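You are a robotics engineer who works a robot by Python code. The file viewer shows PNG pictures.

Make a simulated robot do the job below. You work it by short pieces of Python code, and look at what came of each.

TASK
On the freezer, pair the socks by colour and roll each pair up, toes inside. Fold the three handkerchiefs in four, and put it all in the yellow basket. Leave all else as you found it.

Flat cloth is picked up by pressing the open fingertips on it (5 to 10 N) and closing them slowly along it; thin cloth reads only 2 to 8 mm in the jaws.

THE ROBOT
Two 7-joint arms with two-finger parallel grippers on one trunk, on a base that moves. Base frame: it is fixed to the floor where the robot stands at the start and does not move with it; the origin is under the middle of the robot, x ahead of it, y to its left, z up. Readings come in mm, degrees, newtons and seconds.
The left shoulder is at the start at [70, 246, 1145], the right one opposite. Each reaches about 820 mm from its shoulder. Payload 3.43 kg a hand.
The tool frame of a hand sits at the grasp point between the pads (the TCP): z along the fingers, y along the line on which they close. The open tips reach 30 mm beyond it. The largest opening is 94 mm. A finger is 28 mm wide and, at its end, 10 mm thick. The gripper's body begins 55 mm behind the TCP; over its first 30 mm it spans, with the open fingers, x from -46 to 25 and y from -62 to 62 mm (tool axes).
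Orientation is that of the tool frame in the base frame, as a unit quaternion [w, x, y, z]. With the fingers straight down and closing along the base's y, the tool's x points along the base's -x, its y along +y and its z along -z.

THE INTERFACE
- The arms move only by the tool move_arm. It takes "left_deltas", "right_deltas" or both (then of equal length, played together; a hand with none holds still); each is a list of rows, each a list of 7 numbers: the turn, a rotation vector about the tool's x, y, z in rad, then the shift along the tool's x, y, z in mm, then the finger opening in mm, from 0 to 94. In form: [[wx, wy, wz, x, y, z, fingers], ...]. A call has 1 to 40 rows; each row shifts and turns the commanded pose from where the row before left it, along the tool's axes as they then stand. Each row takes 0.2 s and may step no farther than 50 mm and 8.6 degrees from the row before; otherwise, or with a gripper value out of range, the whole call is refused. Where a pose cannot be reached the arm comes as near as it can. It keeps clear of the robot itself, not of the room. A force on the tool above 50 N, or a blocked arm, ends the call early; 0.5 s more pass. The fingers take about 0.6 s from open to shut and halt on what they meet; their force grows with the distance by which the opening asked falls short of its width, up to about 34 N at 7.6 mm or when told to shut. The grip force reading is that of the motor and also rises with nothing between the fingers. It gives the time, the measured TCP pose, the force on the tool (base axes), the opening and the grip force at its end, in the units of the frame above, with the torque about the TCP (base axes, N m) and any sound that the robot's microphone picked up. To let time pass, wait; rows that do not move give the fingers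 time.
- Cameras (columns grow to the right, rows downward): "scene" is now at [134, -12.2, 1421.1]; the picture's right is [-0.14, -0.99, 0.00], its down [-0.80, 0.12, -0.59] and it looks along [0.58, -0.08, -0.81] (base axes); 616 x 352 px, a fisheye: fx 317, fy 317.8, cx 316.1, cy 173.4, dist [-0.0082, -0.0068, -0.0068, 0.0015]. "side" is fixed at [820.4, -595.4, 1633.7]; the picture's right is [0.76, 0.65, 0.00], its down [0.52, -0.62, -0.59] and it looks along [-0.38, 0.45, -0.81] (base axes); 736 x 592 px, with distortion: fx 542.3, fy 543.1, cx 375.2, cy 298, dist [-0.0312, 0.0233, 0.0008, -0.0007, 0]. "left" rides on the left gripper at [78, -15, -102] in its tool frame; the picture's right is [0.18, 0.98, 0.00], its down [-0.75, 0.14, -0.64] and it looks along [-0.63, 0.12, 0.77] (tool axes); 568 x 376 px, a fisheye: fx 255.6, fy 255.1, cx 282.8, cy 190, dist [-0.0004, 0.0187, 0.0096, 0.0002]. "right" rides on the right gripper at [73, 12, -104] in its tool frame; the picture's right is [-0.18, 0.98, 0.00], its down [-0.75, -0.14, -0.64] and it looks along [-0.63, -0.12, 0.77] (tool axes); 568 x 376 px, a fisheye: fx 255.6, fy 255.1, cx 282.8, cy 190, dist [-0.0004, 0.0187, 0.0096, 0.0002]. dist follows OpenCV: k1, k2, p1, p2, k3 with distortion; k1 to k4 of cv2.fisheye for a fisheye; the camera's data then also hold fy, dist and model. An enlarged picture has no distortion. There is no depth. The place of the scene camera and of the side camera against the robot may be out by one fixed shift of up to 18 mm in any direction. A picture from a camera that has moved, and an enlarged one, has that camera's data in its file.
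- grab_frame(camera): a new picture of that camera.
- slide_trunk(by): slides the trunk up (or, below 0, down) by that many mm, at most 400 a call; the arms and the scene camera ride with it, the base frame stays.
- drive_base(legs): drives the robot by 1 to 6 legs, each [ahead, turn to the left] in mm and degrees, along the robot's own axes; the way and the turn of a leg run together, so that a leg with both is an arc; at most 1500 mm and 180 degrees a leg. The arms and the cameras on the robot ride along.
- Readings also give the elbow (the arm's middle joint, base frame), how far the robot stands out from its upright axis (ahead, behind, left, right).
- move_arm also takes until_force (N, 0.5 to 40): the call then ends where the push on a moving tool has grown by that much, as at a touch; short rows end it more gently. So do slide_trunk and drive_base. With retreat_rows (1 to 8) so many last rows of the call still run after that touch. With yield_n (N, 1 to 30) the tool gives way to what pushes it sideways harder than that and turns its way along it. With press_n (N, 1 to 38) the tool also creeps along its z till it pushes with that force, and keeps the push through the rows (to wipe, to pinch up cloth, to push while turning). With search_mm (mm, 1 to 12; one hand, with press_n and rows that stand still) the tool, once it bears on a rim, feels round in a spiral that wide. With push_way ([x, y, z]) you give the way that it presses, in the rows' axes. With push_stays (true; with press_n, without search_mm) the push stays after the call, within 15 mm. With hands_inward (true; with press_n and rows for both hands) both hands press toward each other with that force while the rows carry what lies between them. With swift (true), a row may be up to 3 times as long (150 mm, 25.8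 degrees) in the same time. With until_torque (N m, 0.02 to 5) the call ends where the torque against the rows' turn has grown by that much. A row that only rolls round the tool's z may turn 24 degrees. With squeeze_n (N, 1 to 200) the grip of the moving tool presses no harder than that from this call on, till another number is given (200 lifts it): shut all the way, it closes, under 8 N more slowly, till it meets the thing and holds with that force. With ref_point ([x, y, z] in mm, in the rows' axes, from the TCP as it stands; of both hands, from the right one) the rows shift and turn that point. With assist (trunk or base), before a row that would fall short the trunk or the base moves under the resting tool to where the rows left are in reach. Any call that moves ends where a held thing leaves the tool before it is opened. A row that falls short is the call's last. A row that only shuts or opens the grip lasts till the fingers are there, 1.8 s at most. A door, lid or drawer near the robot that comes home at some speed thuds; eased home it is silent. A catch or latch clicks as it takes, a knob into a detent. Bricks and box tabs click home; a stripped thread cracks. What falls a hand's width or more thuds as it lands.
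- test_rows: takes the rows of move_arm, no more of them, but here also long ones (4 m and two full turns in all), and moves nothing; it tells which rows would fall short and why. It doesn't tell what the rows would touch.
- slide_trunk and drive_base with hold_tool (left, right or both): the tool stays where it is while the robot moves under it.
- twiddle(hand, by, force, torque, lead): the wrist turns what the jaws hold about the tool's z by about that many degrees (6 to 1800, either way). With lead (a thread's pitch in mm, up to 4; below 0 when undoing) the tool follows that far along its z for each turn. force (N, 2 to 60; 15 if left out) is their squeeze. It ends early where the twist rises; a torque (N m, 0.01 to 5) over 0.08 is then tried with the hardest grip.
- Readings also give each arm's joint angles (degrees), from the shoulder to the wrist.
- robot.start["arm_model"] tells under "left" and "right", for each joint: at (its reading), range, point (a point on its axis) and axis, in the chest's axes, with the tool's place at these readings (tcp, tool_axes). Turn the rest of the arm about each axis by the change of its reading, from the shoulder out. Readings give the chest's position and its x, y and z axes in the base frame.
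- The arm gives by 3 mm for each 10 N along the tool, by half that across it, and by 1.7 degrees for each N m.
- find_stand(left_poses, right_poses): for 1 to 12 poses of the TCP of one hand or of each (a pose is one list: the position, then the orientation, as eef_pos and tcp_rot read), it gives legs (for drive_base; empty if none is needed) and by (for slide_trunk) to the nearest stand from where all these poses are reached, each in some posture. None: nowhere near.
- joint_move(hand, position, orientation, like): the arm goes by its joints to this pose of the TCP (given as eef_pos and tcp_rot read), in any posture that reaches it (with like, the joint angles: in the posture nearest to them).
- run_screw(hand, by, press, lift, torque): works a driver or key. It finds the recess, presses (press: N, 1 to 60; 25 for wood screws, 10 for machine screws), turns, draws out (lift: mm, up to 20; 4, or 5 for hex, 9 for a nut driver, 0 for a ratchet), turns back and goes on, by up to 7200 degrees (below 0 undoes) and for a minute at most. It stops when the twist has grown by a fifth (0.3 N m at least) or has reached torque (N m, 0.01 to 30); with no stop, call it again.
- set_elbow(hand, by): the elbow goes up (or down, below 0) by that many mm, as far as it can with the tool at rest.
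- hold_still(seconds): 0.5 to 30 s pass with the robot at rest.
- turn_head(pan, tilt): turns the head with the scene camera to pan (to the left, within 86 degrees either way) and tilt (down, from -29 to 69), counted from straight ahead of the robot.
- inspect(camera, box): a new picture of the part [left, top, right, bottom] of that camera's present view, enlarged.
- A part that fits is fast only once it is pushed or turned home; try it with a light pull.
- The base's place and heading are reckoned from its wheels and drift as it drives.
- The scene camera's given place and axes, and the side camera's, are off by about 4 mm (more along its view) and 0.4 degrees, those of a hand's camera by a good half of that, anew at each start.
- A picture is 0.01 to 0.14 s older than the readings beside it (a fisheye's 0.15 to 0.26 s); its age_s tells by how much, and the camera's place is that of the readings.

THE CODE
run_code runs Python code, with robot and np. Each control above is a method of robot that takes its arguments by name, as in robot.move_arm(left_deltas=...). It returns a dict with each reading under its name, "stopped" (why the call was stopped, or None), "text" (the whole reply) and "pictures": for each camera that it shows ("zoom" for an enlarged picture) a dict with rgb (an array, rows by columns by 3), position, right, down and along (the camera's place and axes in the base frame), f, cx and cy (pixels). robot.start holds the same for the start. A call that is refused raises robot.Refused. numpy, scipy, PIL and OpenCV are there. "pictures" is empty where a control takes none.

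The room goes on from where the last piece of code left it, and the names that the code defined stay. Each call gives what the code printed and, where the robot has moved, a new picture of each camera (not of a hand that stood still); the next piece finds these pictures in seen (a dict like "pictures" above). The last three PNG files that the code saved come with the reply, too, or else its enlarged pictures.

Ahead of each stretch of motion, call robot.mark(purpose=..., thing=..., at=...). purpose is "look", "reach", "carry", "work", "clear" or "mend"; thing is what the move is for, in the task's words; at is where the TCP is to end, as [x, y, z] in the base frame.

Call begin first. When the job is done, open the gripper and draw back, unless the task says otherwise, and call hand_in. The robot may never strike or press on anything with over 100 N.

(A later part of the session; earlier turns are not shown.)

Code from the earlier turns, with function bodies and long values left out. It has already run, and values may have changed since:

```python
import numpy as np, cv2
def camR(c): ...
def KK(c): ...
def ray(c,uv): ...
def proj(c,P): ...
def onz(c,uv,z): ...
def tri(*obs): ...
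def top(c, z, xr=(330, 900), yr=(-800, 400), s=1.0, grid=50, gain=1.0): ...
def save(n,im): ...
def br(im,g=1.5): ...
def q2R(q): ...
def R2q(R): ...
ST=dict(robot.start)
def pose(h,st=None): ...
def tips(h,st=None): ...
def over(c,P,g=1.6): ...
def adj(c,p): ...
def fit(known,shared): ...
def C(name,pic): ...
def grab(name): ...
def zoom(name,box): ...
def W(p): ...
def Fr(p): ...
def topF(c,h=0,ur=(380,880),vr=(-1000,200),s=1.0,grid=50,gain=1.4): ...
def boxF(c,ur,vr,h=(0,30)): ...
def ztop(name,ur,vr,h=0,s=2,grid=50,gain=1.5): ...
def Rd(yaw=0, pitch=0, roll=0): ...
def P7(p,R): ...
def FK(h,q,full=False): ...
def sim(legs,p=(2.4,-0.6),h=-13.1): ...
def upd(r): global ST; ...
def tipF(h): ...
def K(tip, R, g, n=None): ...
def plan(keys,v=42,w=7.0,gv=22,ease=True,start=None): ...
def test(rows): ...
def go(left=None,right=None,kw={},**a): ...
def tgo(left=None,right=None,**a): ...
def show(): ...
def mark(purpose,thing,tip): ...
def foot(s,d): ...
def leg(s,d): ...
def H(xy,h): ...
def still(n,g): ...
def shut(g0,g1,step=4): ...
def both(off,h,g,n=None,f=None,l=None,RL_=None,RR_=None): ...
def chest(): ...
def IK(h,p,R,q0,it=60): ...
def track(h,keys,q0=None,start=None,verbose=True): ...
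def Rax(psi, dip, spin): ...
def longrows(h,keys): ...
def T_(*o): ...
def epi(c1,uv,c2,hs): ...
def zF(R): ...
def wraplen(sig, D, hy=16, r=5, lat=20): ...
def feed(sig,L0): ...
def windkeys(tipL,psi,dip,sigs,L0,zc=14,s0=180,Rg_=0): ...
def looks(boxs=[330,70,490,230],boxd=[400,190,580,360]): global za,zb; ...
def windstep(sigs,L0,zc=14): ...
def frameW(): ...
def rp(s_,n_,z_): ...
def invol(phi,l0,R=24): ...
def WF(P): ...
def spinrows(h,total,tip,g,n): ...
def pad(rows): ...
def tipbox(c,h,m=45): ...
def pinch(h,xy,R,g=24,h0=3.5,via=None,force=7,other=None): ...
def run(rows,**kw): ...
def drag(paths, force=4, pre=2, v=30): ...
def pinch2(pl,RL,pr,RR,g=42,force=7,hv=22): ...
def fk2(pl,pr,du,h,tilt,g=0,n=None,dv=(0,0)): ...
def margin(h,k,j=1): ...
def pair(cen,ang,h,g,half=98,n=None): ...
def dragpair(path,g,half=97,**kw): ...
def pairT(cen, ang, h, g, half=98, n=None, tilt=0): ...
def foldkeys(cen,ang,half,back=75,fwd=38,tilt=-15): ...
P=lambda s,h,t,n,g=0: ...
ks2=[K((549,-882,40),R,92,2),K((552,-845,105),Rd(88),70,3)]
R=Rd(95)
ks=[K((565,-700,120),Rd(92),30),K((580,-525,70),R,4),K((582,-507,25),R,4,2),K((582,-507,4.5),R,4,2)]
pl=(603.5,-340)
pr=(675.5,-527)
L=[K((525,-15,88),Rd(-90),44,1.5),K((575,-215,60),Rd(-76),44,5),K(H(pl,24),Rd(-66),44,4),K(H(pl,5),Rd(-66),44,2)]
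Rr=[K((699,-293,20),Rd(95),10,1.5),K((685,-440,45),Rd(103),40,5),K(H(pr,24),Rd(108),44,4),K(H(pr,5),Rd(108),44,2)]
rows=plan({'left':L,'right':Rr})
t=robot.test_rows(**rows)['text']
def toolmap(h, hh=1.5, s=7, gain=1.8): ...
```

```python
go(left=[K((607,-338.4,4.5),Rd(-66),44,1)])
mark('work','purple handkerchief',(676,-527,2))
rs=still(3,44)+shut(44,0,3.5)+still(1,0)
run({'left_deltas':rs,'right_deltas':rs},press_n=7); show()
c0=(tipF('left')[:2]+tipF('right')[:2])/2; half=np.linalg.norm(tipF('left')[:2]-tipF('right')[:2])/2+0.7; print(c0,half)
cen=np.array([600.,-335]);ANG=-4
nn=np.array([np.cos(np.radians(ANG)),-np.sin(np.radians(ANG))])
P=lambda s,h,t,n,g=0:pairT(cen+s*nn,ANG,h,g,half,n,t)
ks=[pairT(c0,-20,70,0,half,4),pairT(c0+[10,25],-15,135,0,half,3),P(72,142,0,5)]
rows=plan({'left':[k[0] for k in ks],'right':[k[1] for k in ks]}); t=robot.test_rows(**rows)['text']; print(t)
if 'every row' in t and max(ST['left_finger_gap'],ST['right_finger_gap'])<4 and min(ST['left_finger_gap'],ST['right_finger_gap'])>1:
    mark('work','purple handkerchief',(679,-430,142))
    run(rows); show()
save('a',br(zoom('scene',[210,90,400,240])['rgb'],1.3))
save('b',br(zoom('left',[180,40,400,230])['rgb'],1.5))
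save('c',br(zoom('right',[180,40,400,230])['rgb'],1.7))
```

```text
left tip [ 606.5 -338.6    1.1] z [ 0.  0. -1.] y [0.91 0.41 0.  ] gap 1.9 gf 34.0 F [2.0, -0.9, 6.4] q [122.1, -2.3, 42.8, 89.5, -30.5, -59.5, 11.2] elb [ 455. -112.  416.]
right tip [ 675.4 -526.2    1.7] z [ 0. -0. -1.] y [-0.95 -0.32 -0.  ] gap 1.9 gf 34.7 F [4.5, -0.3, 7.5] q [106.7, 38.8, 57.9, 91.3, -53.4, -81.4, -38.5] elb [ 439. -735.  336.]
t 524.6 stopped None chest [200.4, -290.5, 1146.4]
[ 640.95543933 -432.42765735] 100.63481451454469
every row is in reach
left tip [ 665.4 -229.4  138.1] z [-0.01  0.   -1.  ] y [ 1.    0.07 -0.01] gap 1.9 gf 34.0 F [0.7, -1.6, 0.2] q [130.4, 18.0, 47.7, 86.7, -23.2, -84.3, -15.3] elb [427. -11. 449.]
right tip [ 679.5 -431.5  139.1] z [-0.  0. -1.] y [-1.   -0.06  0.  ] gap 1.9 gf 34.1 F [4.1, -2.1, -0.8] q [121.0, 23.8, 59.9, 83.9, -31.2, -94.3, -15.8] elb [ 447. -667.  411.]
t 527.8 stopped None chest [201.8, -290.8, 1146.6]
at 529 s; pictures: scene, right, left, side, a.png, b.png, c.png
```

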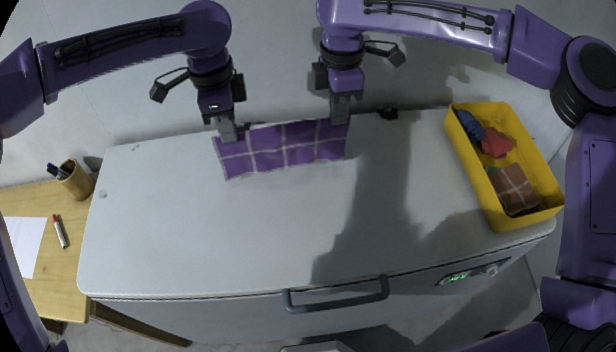

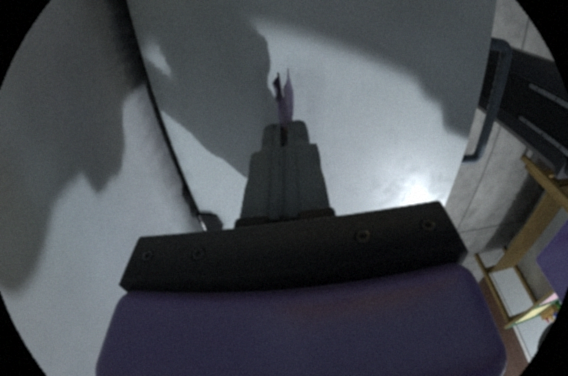

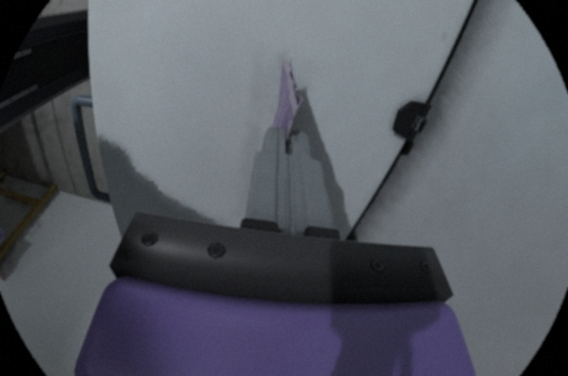

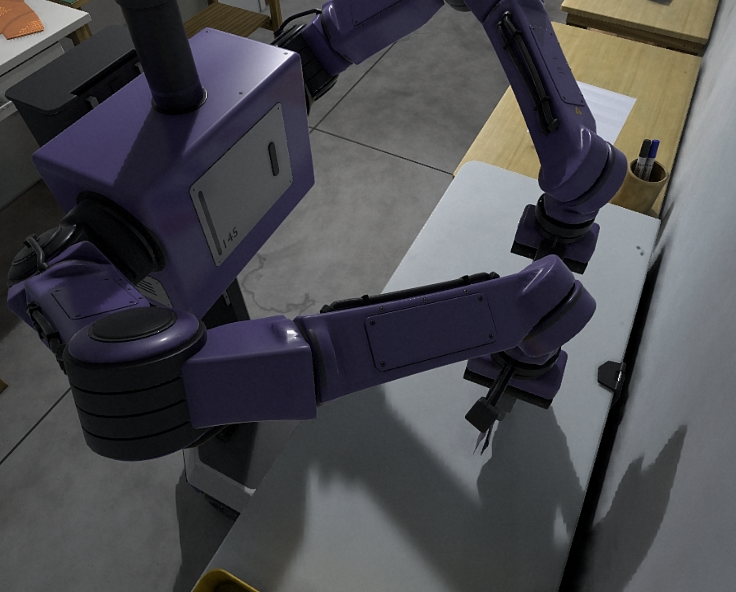

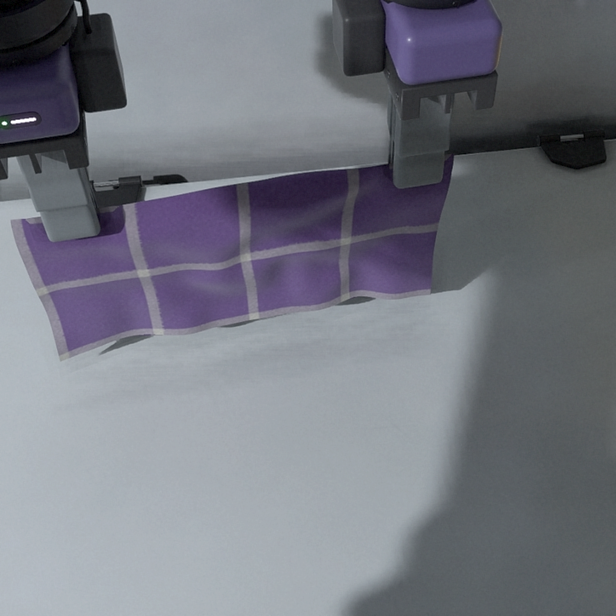

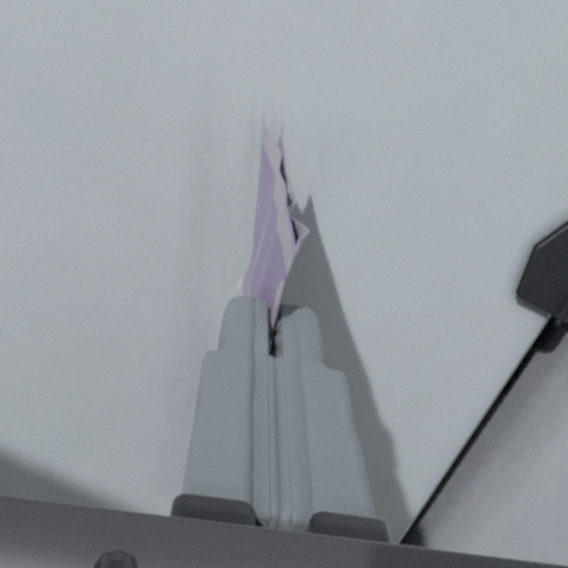

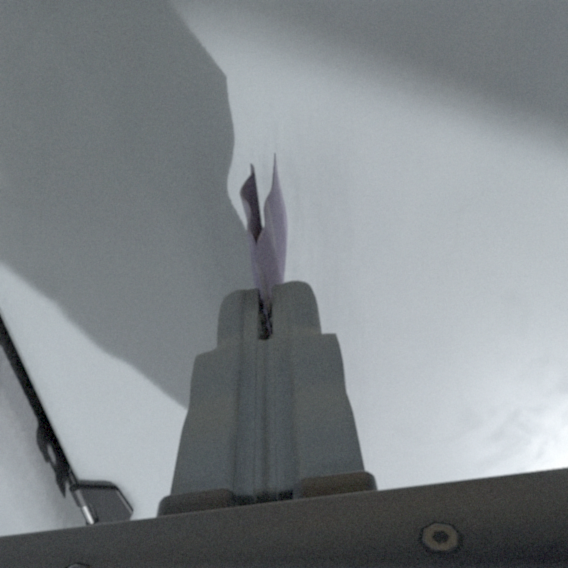

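```python
ks=[P(60,116,3,2.5),P(28,96,9,2.5),P(-16,52,19,3.5),P(-54,13,26,4)]
rows=plan({'left':[k[0] for k in ks],'right':[k[1] for k in ks]}); t=robot.test_rows(**rows)['text']; print(t)
track('left',[k[0] for k in ks]);track('right',[k[1] for k in ks])
if 'every row' in t:
    mark('work','purple handkerchief',(553,-439,13))
    run(rows); show()
    save('a',ztop('side',(460,720),(-510,-160),2,2.5,gain=2))
    save('b',br(zoom('left',[240,60,470,230])['rgb'],1.5))
    save('c',br(zoom('right',[110,60,340,230])['rgb'],1.7))
```

```text
every row is in reach
left [ 653. -230.  116.] [132.  19.  46.  94. -30. -76. -13.] err 0.0 elb [422.  -5. 453.]
left [ 621. -233.   96.] [137.  20.  43. 108. -42. -64.  -6.] err 0.0 elb [406.   1. 470.]
left [ 577. -236.   52.] [143.  13.  37. 125. -67. -45.  14.] err 0.001 elb [389. -34. 497.]
left [ 539. -238.   13.] [146.  -1.  34. 134. -95. -37.  49.] err 0.001 elb [ 382. -100.  508.]
right [ 667. -431.  116.] [121.  27.  59.  92. -39. -87. -14.] err 0.0 elb [ 442. -681.  408.]
right [ 635. -433.   96.] [124.  32.  56. 106. -51. -78.  -7.] err 0.0 elb [ 426. -705.  414.]
right [ 591. -437.   52.] [127.  35.  50. 125. -76. -66.  10.] err 0.0 elb [ 415. -720.  417.]
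right [ 553. -439.   13.] [125.  33.  44. 136. -99. -65.  32.] err 0.0 elb [ 423. -714.  411.]
left tip [ 539.1 -238.    12.6] z [ 0.44  0.02 -0.9 ] y [0.9  0.06 0.44] gap 1.9 gf 33.3 F [1.5, -1.0, -0.3] q [142.3, 4.7, 35.8, 134.2, -95.5, -42.5, 48.6] elb [396. -74. 497.]
right tip [ 554.  -438.2   12.3] z [ 0.44  0.03 -0.9 ] y [-0.9  -0.06 -0.44] gap 1.9 gf 33.7 F [4.7, 0.4, 0.8] q [123.4, 34.2, 45.3, 135.4, -99.6, -66.0, 31.8] elb [ 424. -719.  403.]
t 531.8 stopped None chest [201.7, -290.4, 1147.1]
at 532 s; pictures: scene, right, left, side, a.png, b.png, c.png
```

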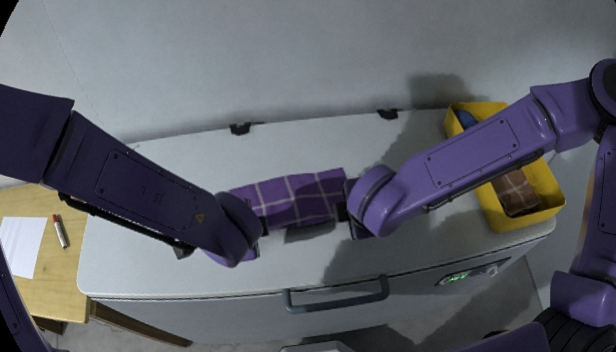

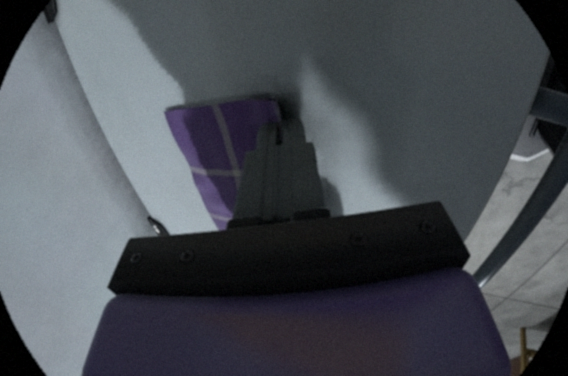

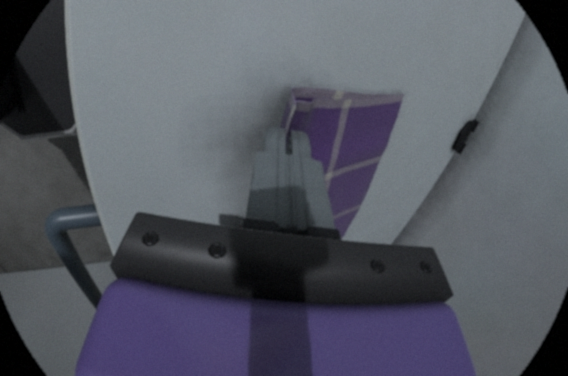

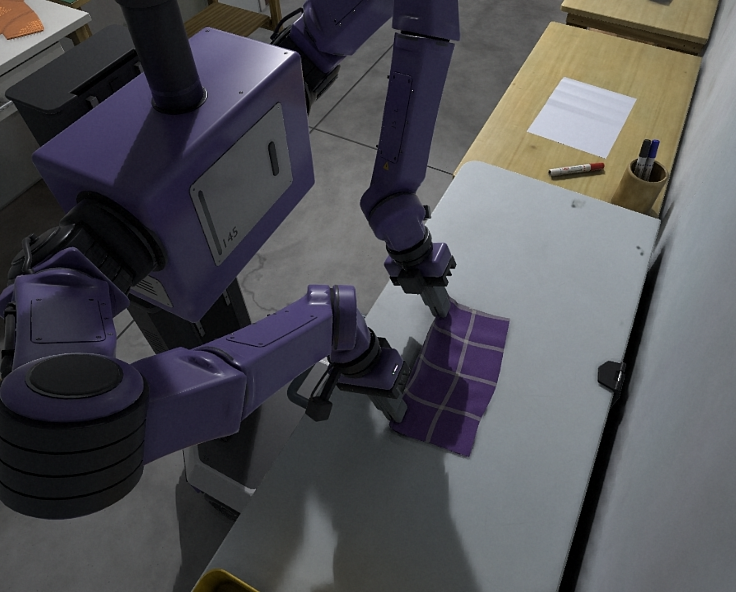

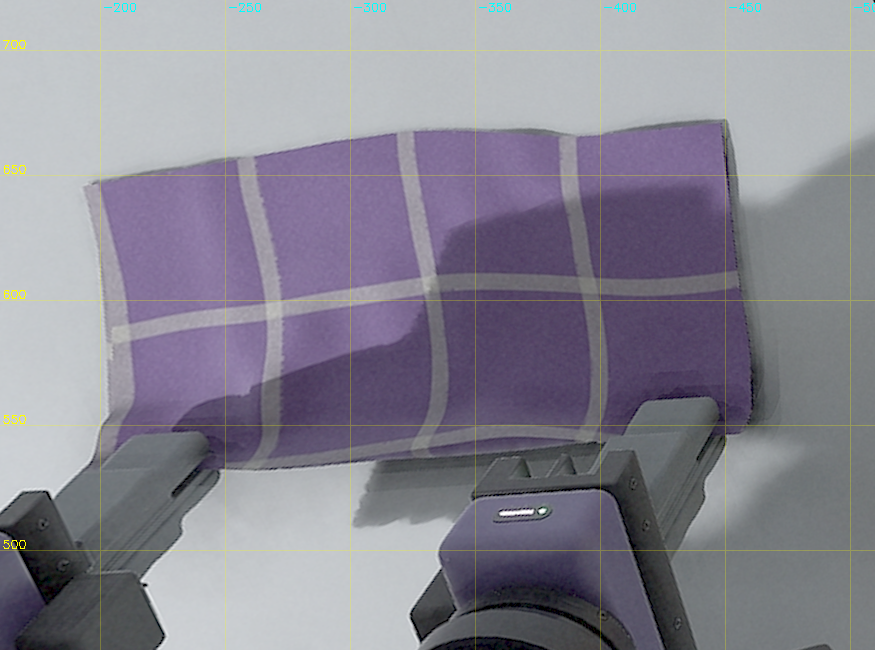

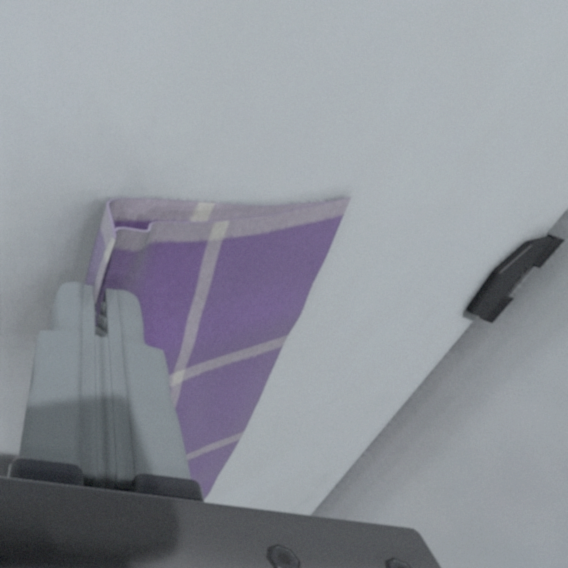

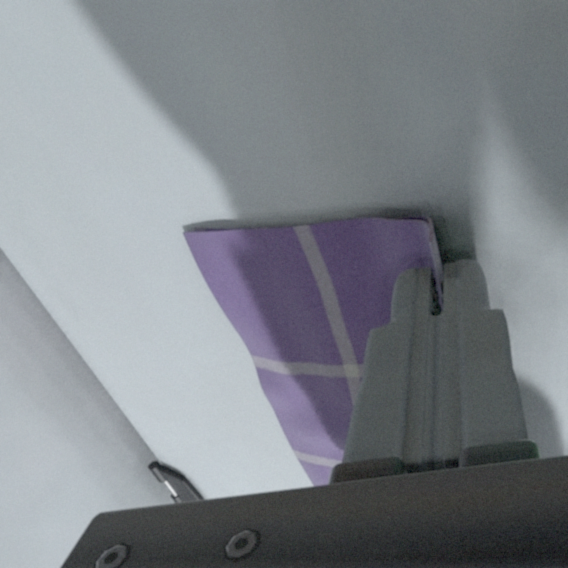

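```python
ks=[P(-55,15,25,2.5,20),P(-74,15,18,2,22),P(-86,46,8,2,32)]
L=[k[0] for k in ks]+[K((520,-30,100),Rd(-90),44)];Rr=[k[1] for k in ks]+[K((530,-350,62),Rd(12),56)]
rows=plan({'left':L,'right':Rr}); t=robot.test_rows(**rows)['text']; print(t,len(rows['left_deltas']))
if 'every row' in t:
    mark('clear','purple handkerchief',(530,-350,62))
    run(rows); show()
    save('a',ztop('scene',(460,720),(-510,-160),2,2.5,gain=1.6))
    save('b',ztop('side',(460,720),(-510,-160),2,2.5,gain=2))
    c=grab('right'); save('c',topF(c,2,(460,720),(-510,-160),2.5,gain=1.6))
```

```text
every row is in reach 20
left tip [519.6 -29.8 100.5] z [ 0.01  0.01 -1.  ] y [ 1.   -0.    0.01] gap 43.8 gf 0.1 F [0.9, -1.6, 0.0] q [161.3, 65.1, 20.0, 129.0, -45.7, -89.6, -18.9] elb [267. 178. 398.]
right tip [ 529.5 -349.8   61.2] z [ 0. -0. -1.] y [-0.21  0.98 -0.  ] gap 55.9 gf 0.1 F [0.6, -1.2, -0.7] q [134.5, 10.7, 48.8, 112.9, -35.6, -61.5, 77.0] elb [ 422. -605.  471.]
t 536.7 stopped None chest [201.5, -289.9, 1147.4]
at 537 s; pictures: scene, right, left, side, a.png, b.png, c.png
```

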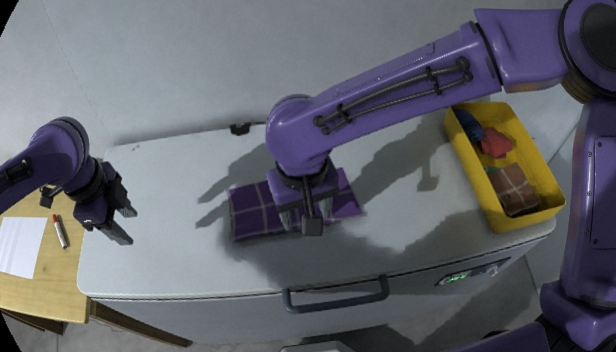

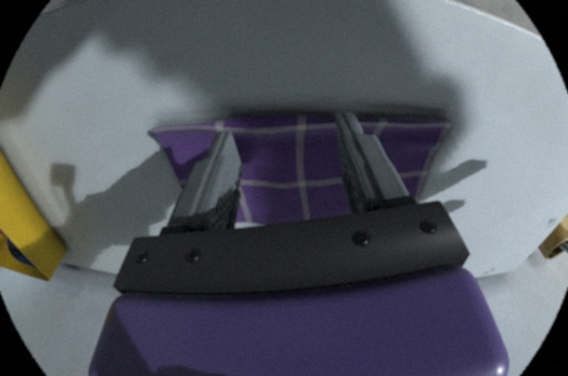

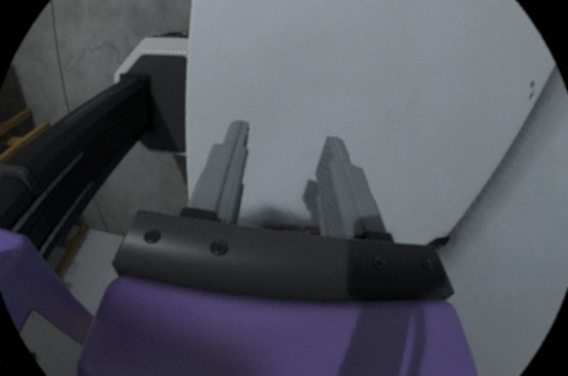

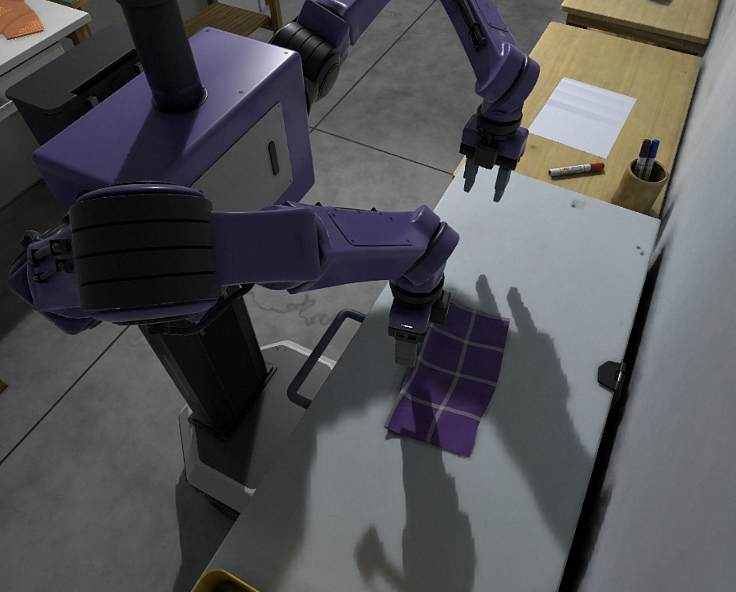

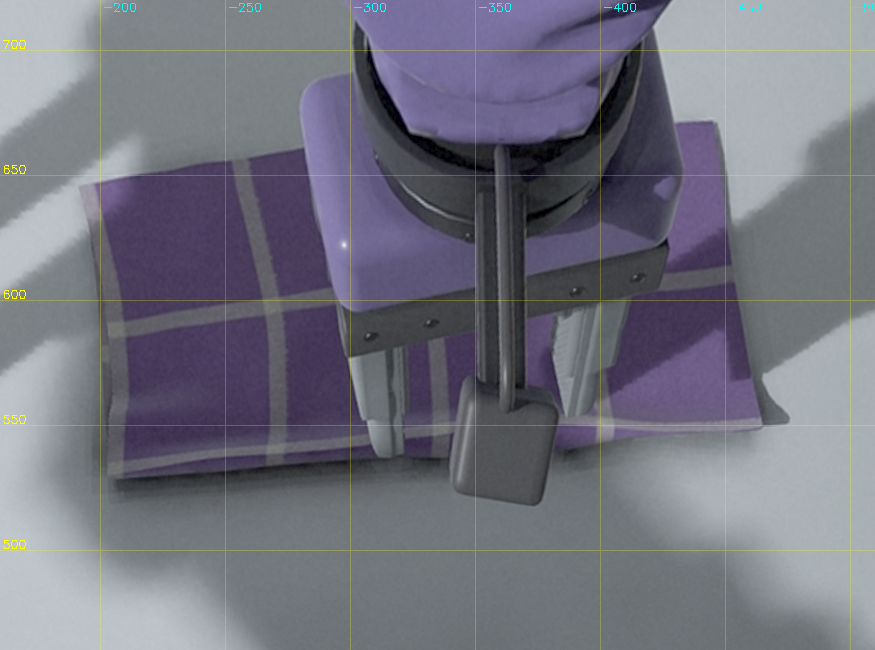

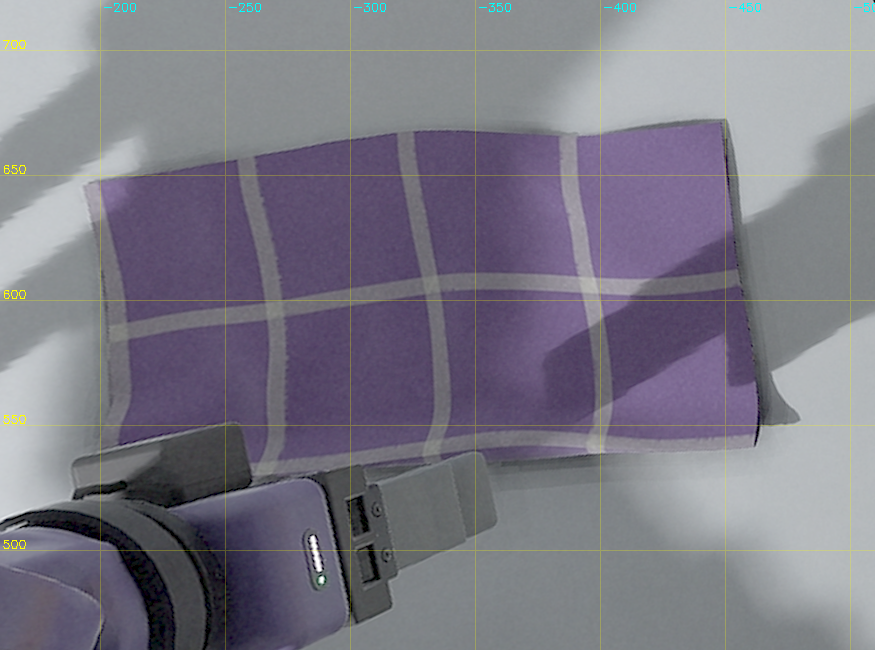

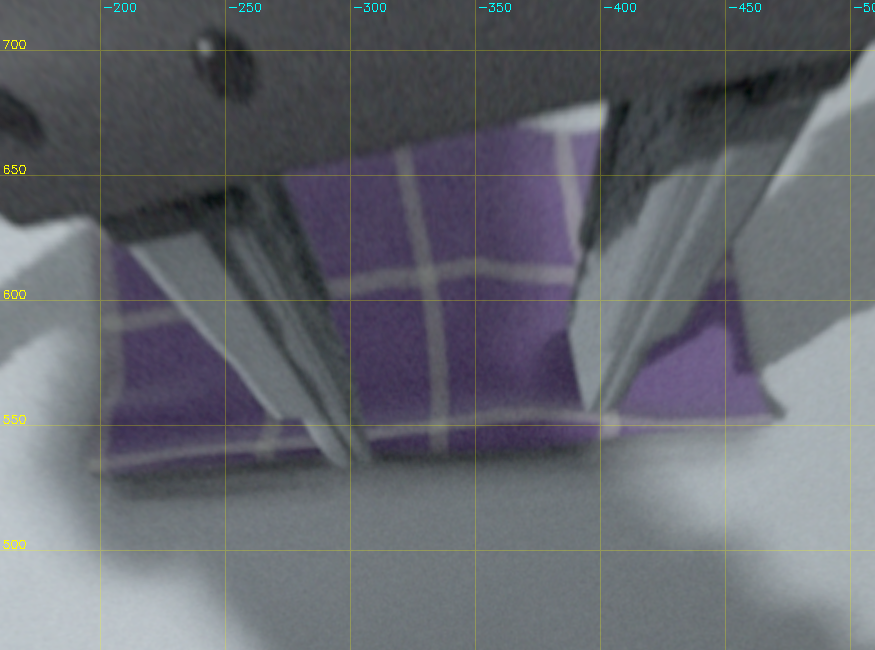

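```python
R=Rd(5)
mark('work','purple handkerchief',(537,-334,2))
ks=[K((556,-333,28),R,56),K((550,-333,15),R,56,1.5),K((537,-334,4.5),R,56,2.5)]
ks2=[K((540,-334,16),R,56,1.5),K((594,-330,26),Rd(6),44,3)]
rows=plan({'right':ks+ks2}); t=robot.test_rows(**rows)['text']; print(t)
if 'every row' in t:
    go(right=ks); run({'right_deltas':still(4,56)},press_n=6); show()
    mark('reach','purple handkerchief',(598,-330,2))
    go(right=ks2); show()
    save('a',ztop('scene',(460,720),(-510,-160),2,2.5,gain=1.6))
    c=grab('right'); save('b',topF(c,2,(460,720),(-510,-160),2.5,gain=1.6))
    save('c',toolmap('right',3))
```

```text
every row is in reach
left tip [518.9 -30.3 101. ] z [ 0.01  0.01 -1.  ] y [ 1.   -0.    0.01] gap 43.8 gf 0.0 F [0.8, -1.8, 0.2] q [161.2, 65.1, 20.0, 129.0, -45.8, -89.5, -18.9] elb [267. 178. 398.]
right tip [ 536.9 -334.4    2.2] z [ 0.  0. -1.] y [-0.09  1.    0.  ] gap 55.6 gf 0.1 F [0.5, -1.9, 8.1] q [127.8, 3.4, 44.6, 108.1, -40.7, -52.8, 82.8] elb [ 444. -570.  444.]
t 539.6 stopped None chest [200.7, -290.8, 1147.6]
left tip [519.5 -30.1 100.7] z [ 0.01  0.01 -1.  ] y [ 1.   -0.    0.01] gap 43.8 gf 0.0 F [0.7, -1.4, 0.2] q [161.2, 65.2, 20.0, 129.0, -45.9, -89.5, -18.9] elb [267. 178. 398.]
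right tip [ 594.1 -330.3   23.3] z [-0.   -0.01 -1.  ] y [-0.1   1.   -0.01] gap 44.1 gf 0.0 F [-0.3, 0.0, -0.6] q [123.9, 4.1, 46.3, 95.7, -34.5, -62.9, 76.2] elb [ 455. -572.  428.]
t 541.4 stopped None chest [201.5, -290.3, 1148.1]
at 541 s; pictures: scene, right, side, a.png, b.png, c.png
```

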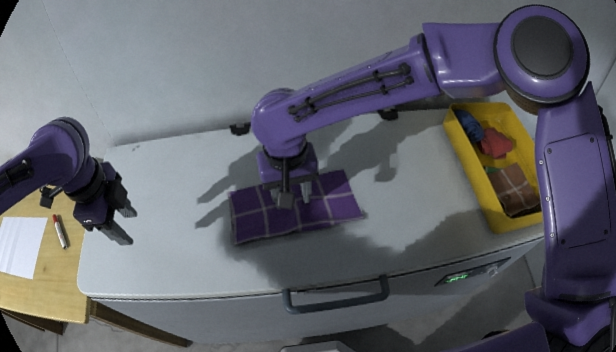

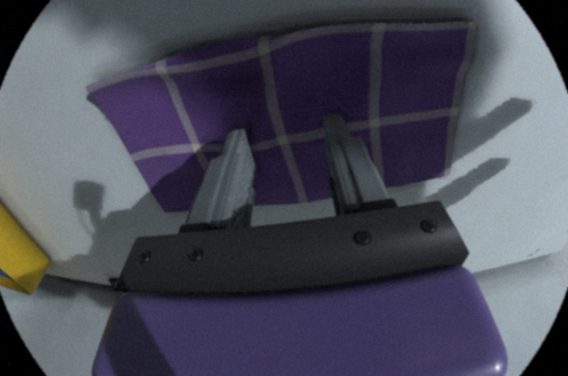

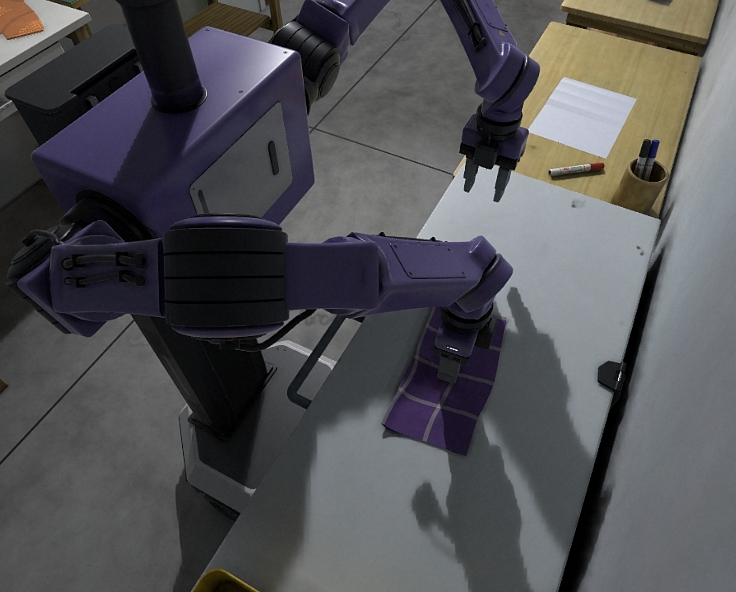

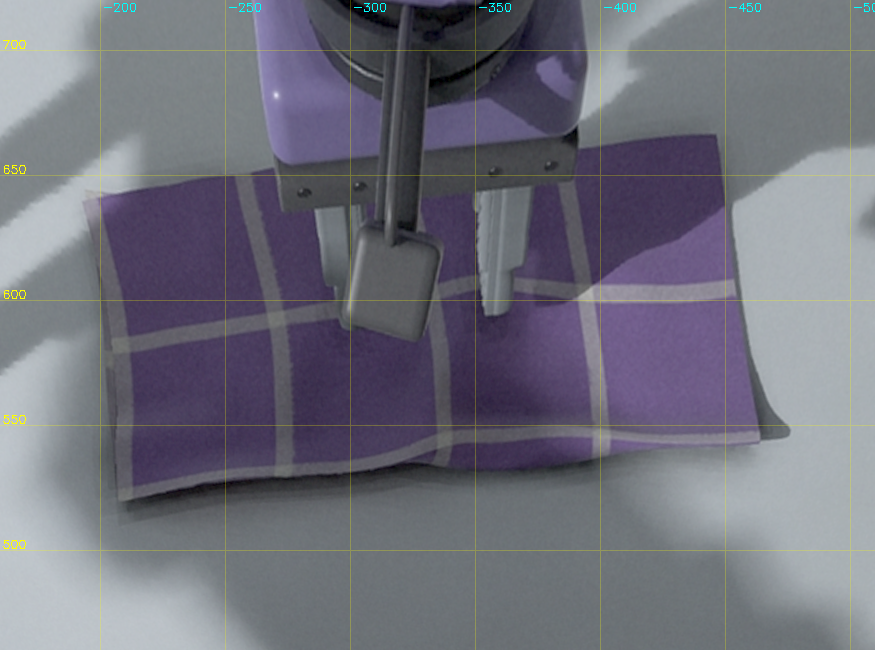

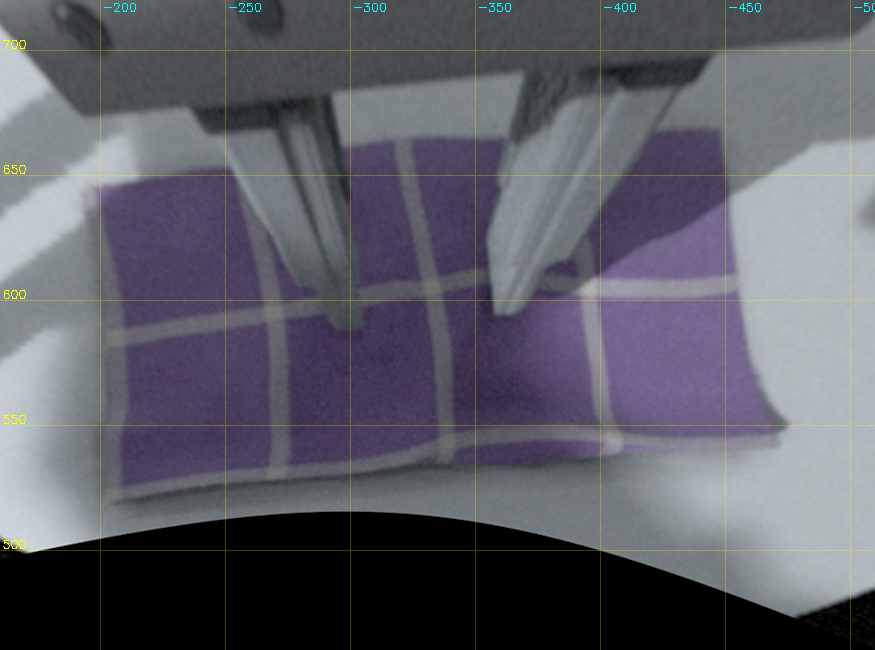

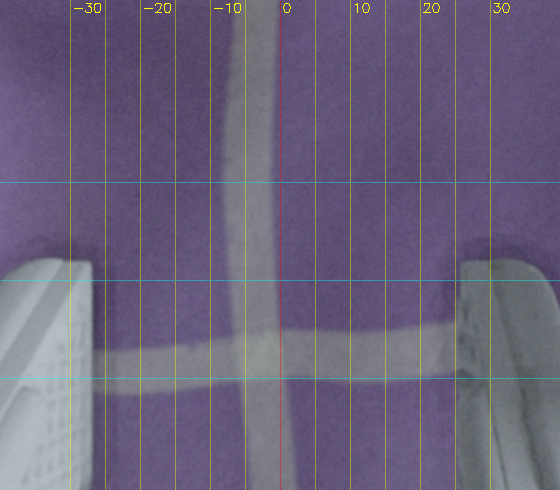

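```python
R=Rd(8.5)
go(right=[K((598,-330.7,13),R,44,1.5),K((598,-330.7,5),R,44,2)])
mark('work','purple handkerchief',(598,-331,2))
run({'right_deltas':still(3,44)+shut(44,0,3.5)+still(1,0)},press_n=7); show()
save('a',br(zoom('right',[200,20,380,200])['rgb'],1.7))
if 2.2<ST['right_finger_gap']<4:
    mark('work','purple handkerchief',(598,-331,70))
    go(right=[K((598,-331,70),R,0,5)]); show()
c=grab('right'); save('c',br(c['rgb'],1.5))
save('b',br(zoom('side',[380,300,530,460])['rgb'],1.9))
```

```text
left tip [519.2 -30.  100.9] z [ 0.01  0.01 -1.  ] y [ 1.   -0.    0.01] gap 43.8 gf 0.0 F [0.9, -1.3, -0.1] q [161.2, 65.1, 20.0, 129.0, -45.9, -89.5, -18.9] elb [267. 178. 398.]
right tip [ 598.7 -330.     2.2] z [ 0.  0. -1.] y [-0.15  0.99  0.  ] gap 1.9 gf 16.1 F [1.1, -0.2, 7.0] q [121.2, 3.4, 45.0, 94.3, -36.9, -60.1, 72.6] elb [ 462. -569.  416.]
t 551.2 stopped None chest [201.0, -290.4, 1148.1]
at 551 s; pictures: scene, right, side, a.png, c.png, b.png
```

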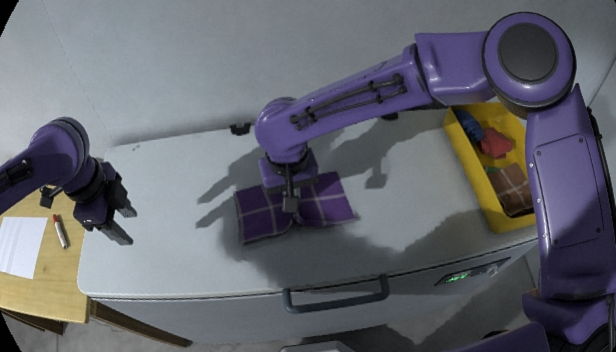

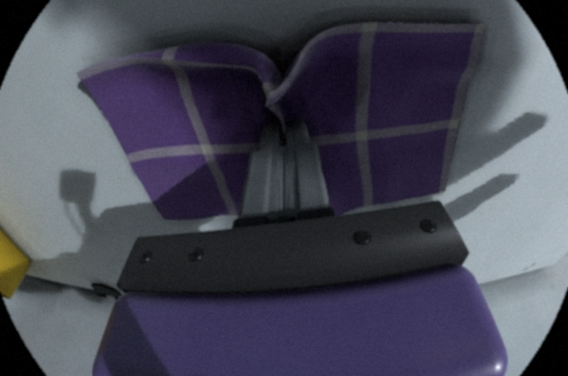

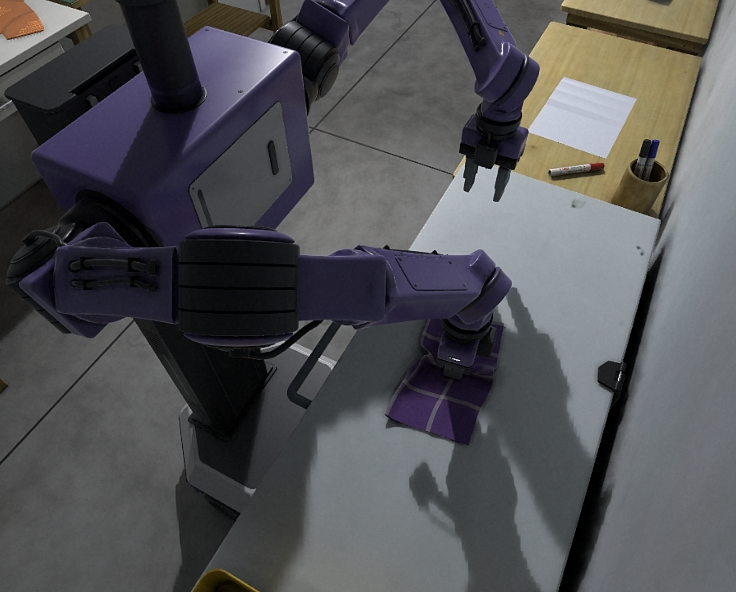

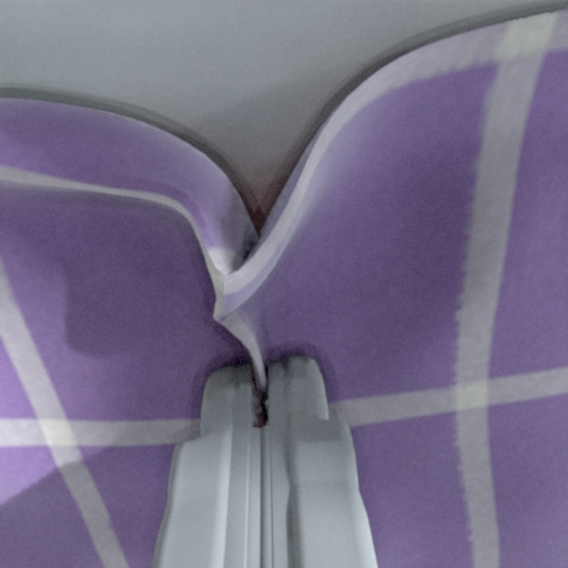

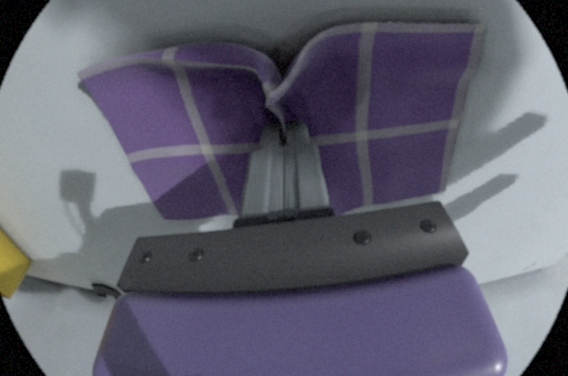

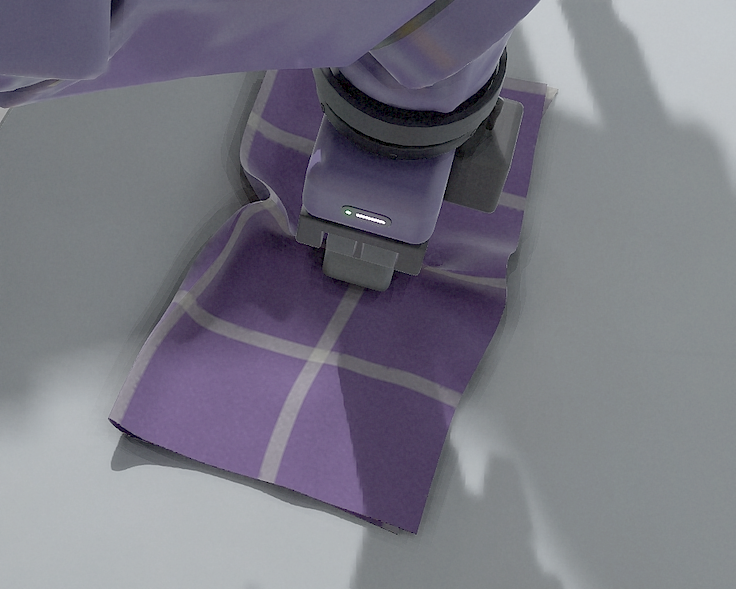

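```python
R=Rd(8.5)
mark('work','purple handkerchief',(598,-331,70))
go(right=[K((598,-331,70),R,0,5)]); show()
c=grab('right'); save('c',br(zoom('right',[130,0,440,230])['rgb'],1.5))
save('b',br(zoom('side',[380,290,530,450])['rgb'],1.9))
save('a',br(zoom('scene',[220,140,370,260])['rgb'],1.4))
```

```text
left tip [519.7 -30.  100.7] z [ 0.01  0.01 -1.  ] y [ 1.   -0.    0.01] gap 43.8 gf 0.0 F [0.7, -1.5, -0.2] q [161.1, 65.1, 20.0, 129.0, -45.9, -89.4, -18.9] elb [267. 178. 398.]
right tip [ 597.9 -331.6   66.9] z [-0.01 -0.   -1.  ] y [-0.15  0.99 -0.  ] gap 1.9 gf 17.0 F [0.4, -0.9, -1.2] q [127.8, 6.3, 48.7, 95.3, -29.4, -68.8, 72.8] elb [ 443. -583.  446.]
t 552.9 stopped None chest [201.6, -290.3, 1148.4]
at 553 s; pictures: scene, right, side, c.png, b.png, a.png
```

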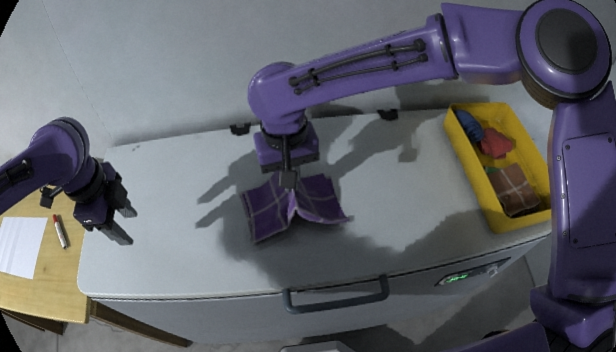

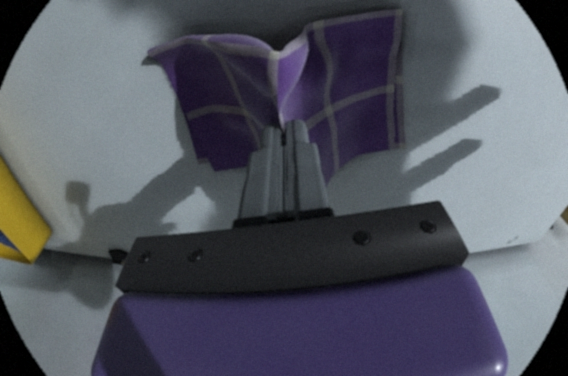

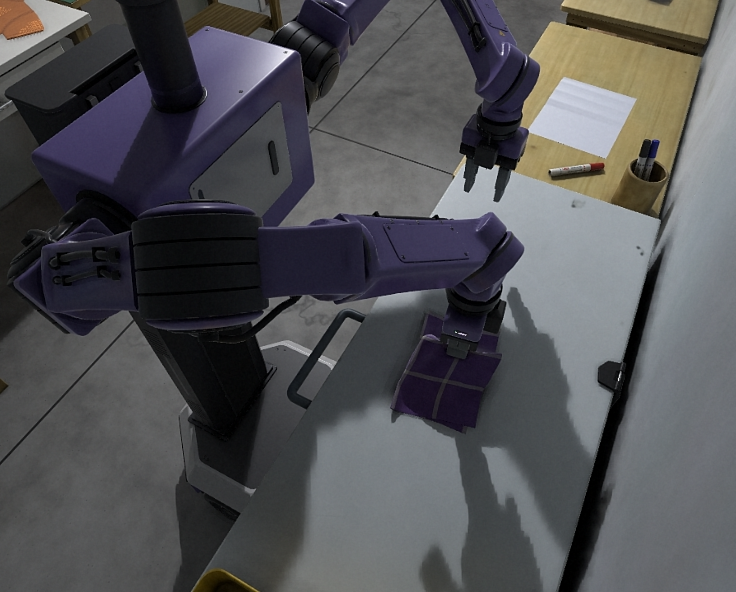

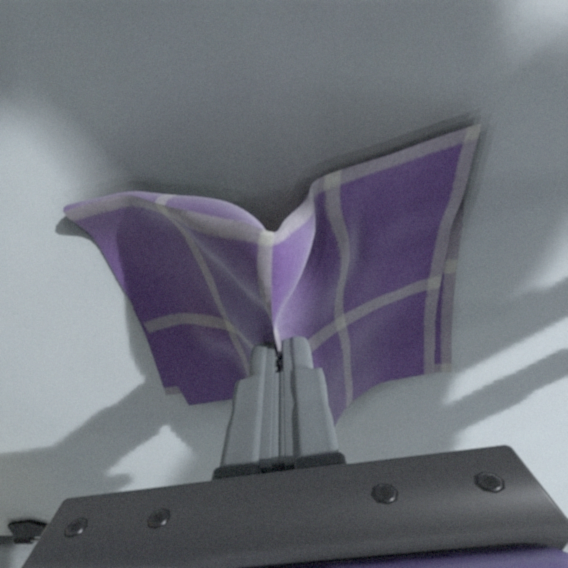

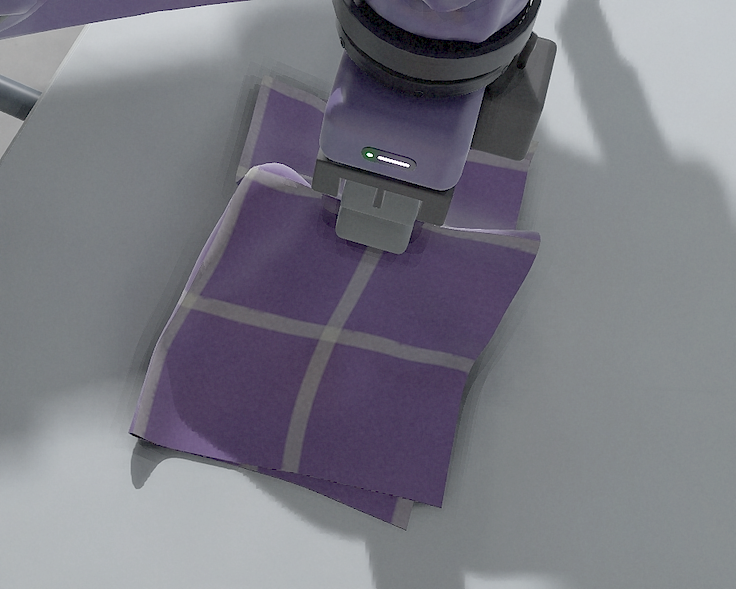

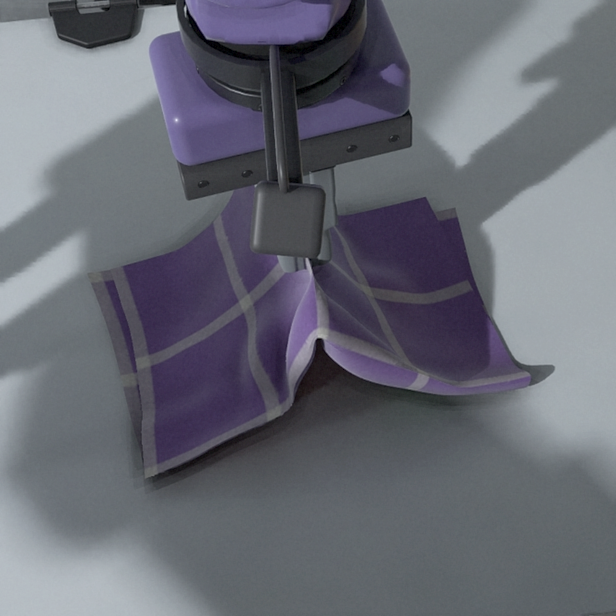

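```python
A=ztop('scene',(500,690),(-450,-210),2,3.5,grid=20,gain=1.9); A2=ztop('side',(500,690),(-450,-210),2,3.5,grid=20,gain=2.4)
mark('work','purple handkerchief',(598,-331,88))
go(right=[K((598,-331,88),Rd(8.5),0,3)]); show()
B=ztop('scene',(500,690),(-450,-210),2,3.5,grid=20,gain=1.9); B2=ztop('side',(500,690),(-450,-210),2,3.5,grid=20,gain=2.4)
save('a',np.concatenate([A,B],1)); save('b',np.concatenate([A2,B2],1))
save('c',br(zoom('right',[130,0,440,230])['rgb'],1.5))
```

```text
left tip [519.6 -30.1 100.7] z [ 0.01  0.01 -1.  ] y [ 1.   -0.    0.01] gap 43.8 gf 0.1 F [0.7, -1.7, -0.1] q [161.1, 65.2, 20.0, 129.0, -45.9, -89.4, -18.9] elb [267. 178. 398.]
right tip [ 598.6 -330.9   87.5] z [ 0.    0.01 -1.  ] y [-0.15  0.99  0.01] gap 1.9 gf 16.3 F [0.5, -0.6, -0.8] q [130.2, 7.2, 49.5, 95.7, -27.5, -70.4, 72.7] elb [ 436. -587.  456.]
t 554.1 stopped None chest [201.6, -290.3, 1148.4]
at 554 s; pictures: scene, right, side, a.png, b.png, c.png
```

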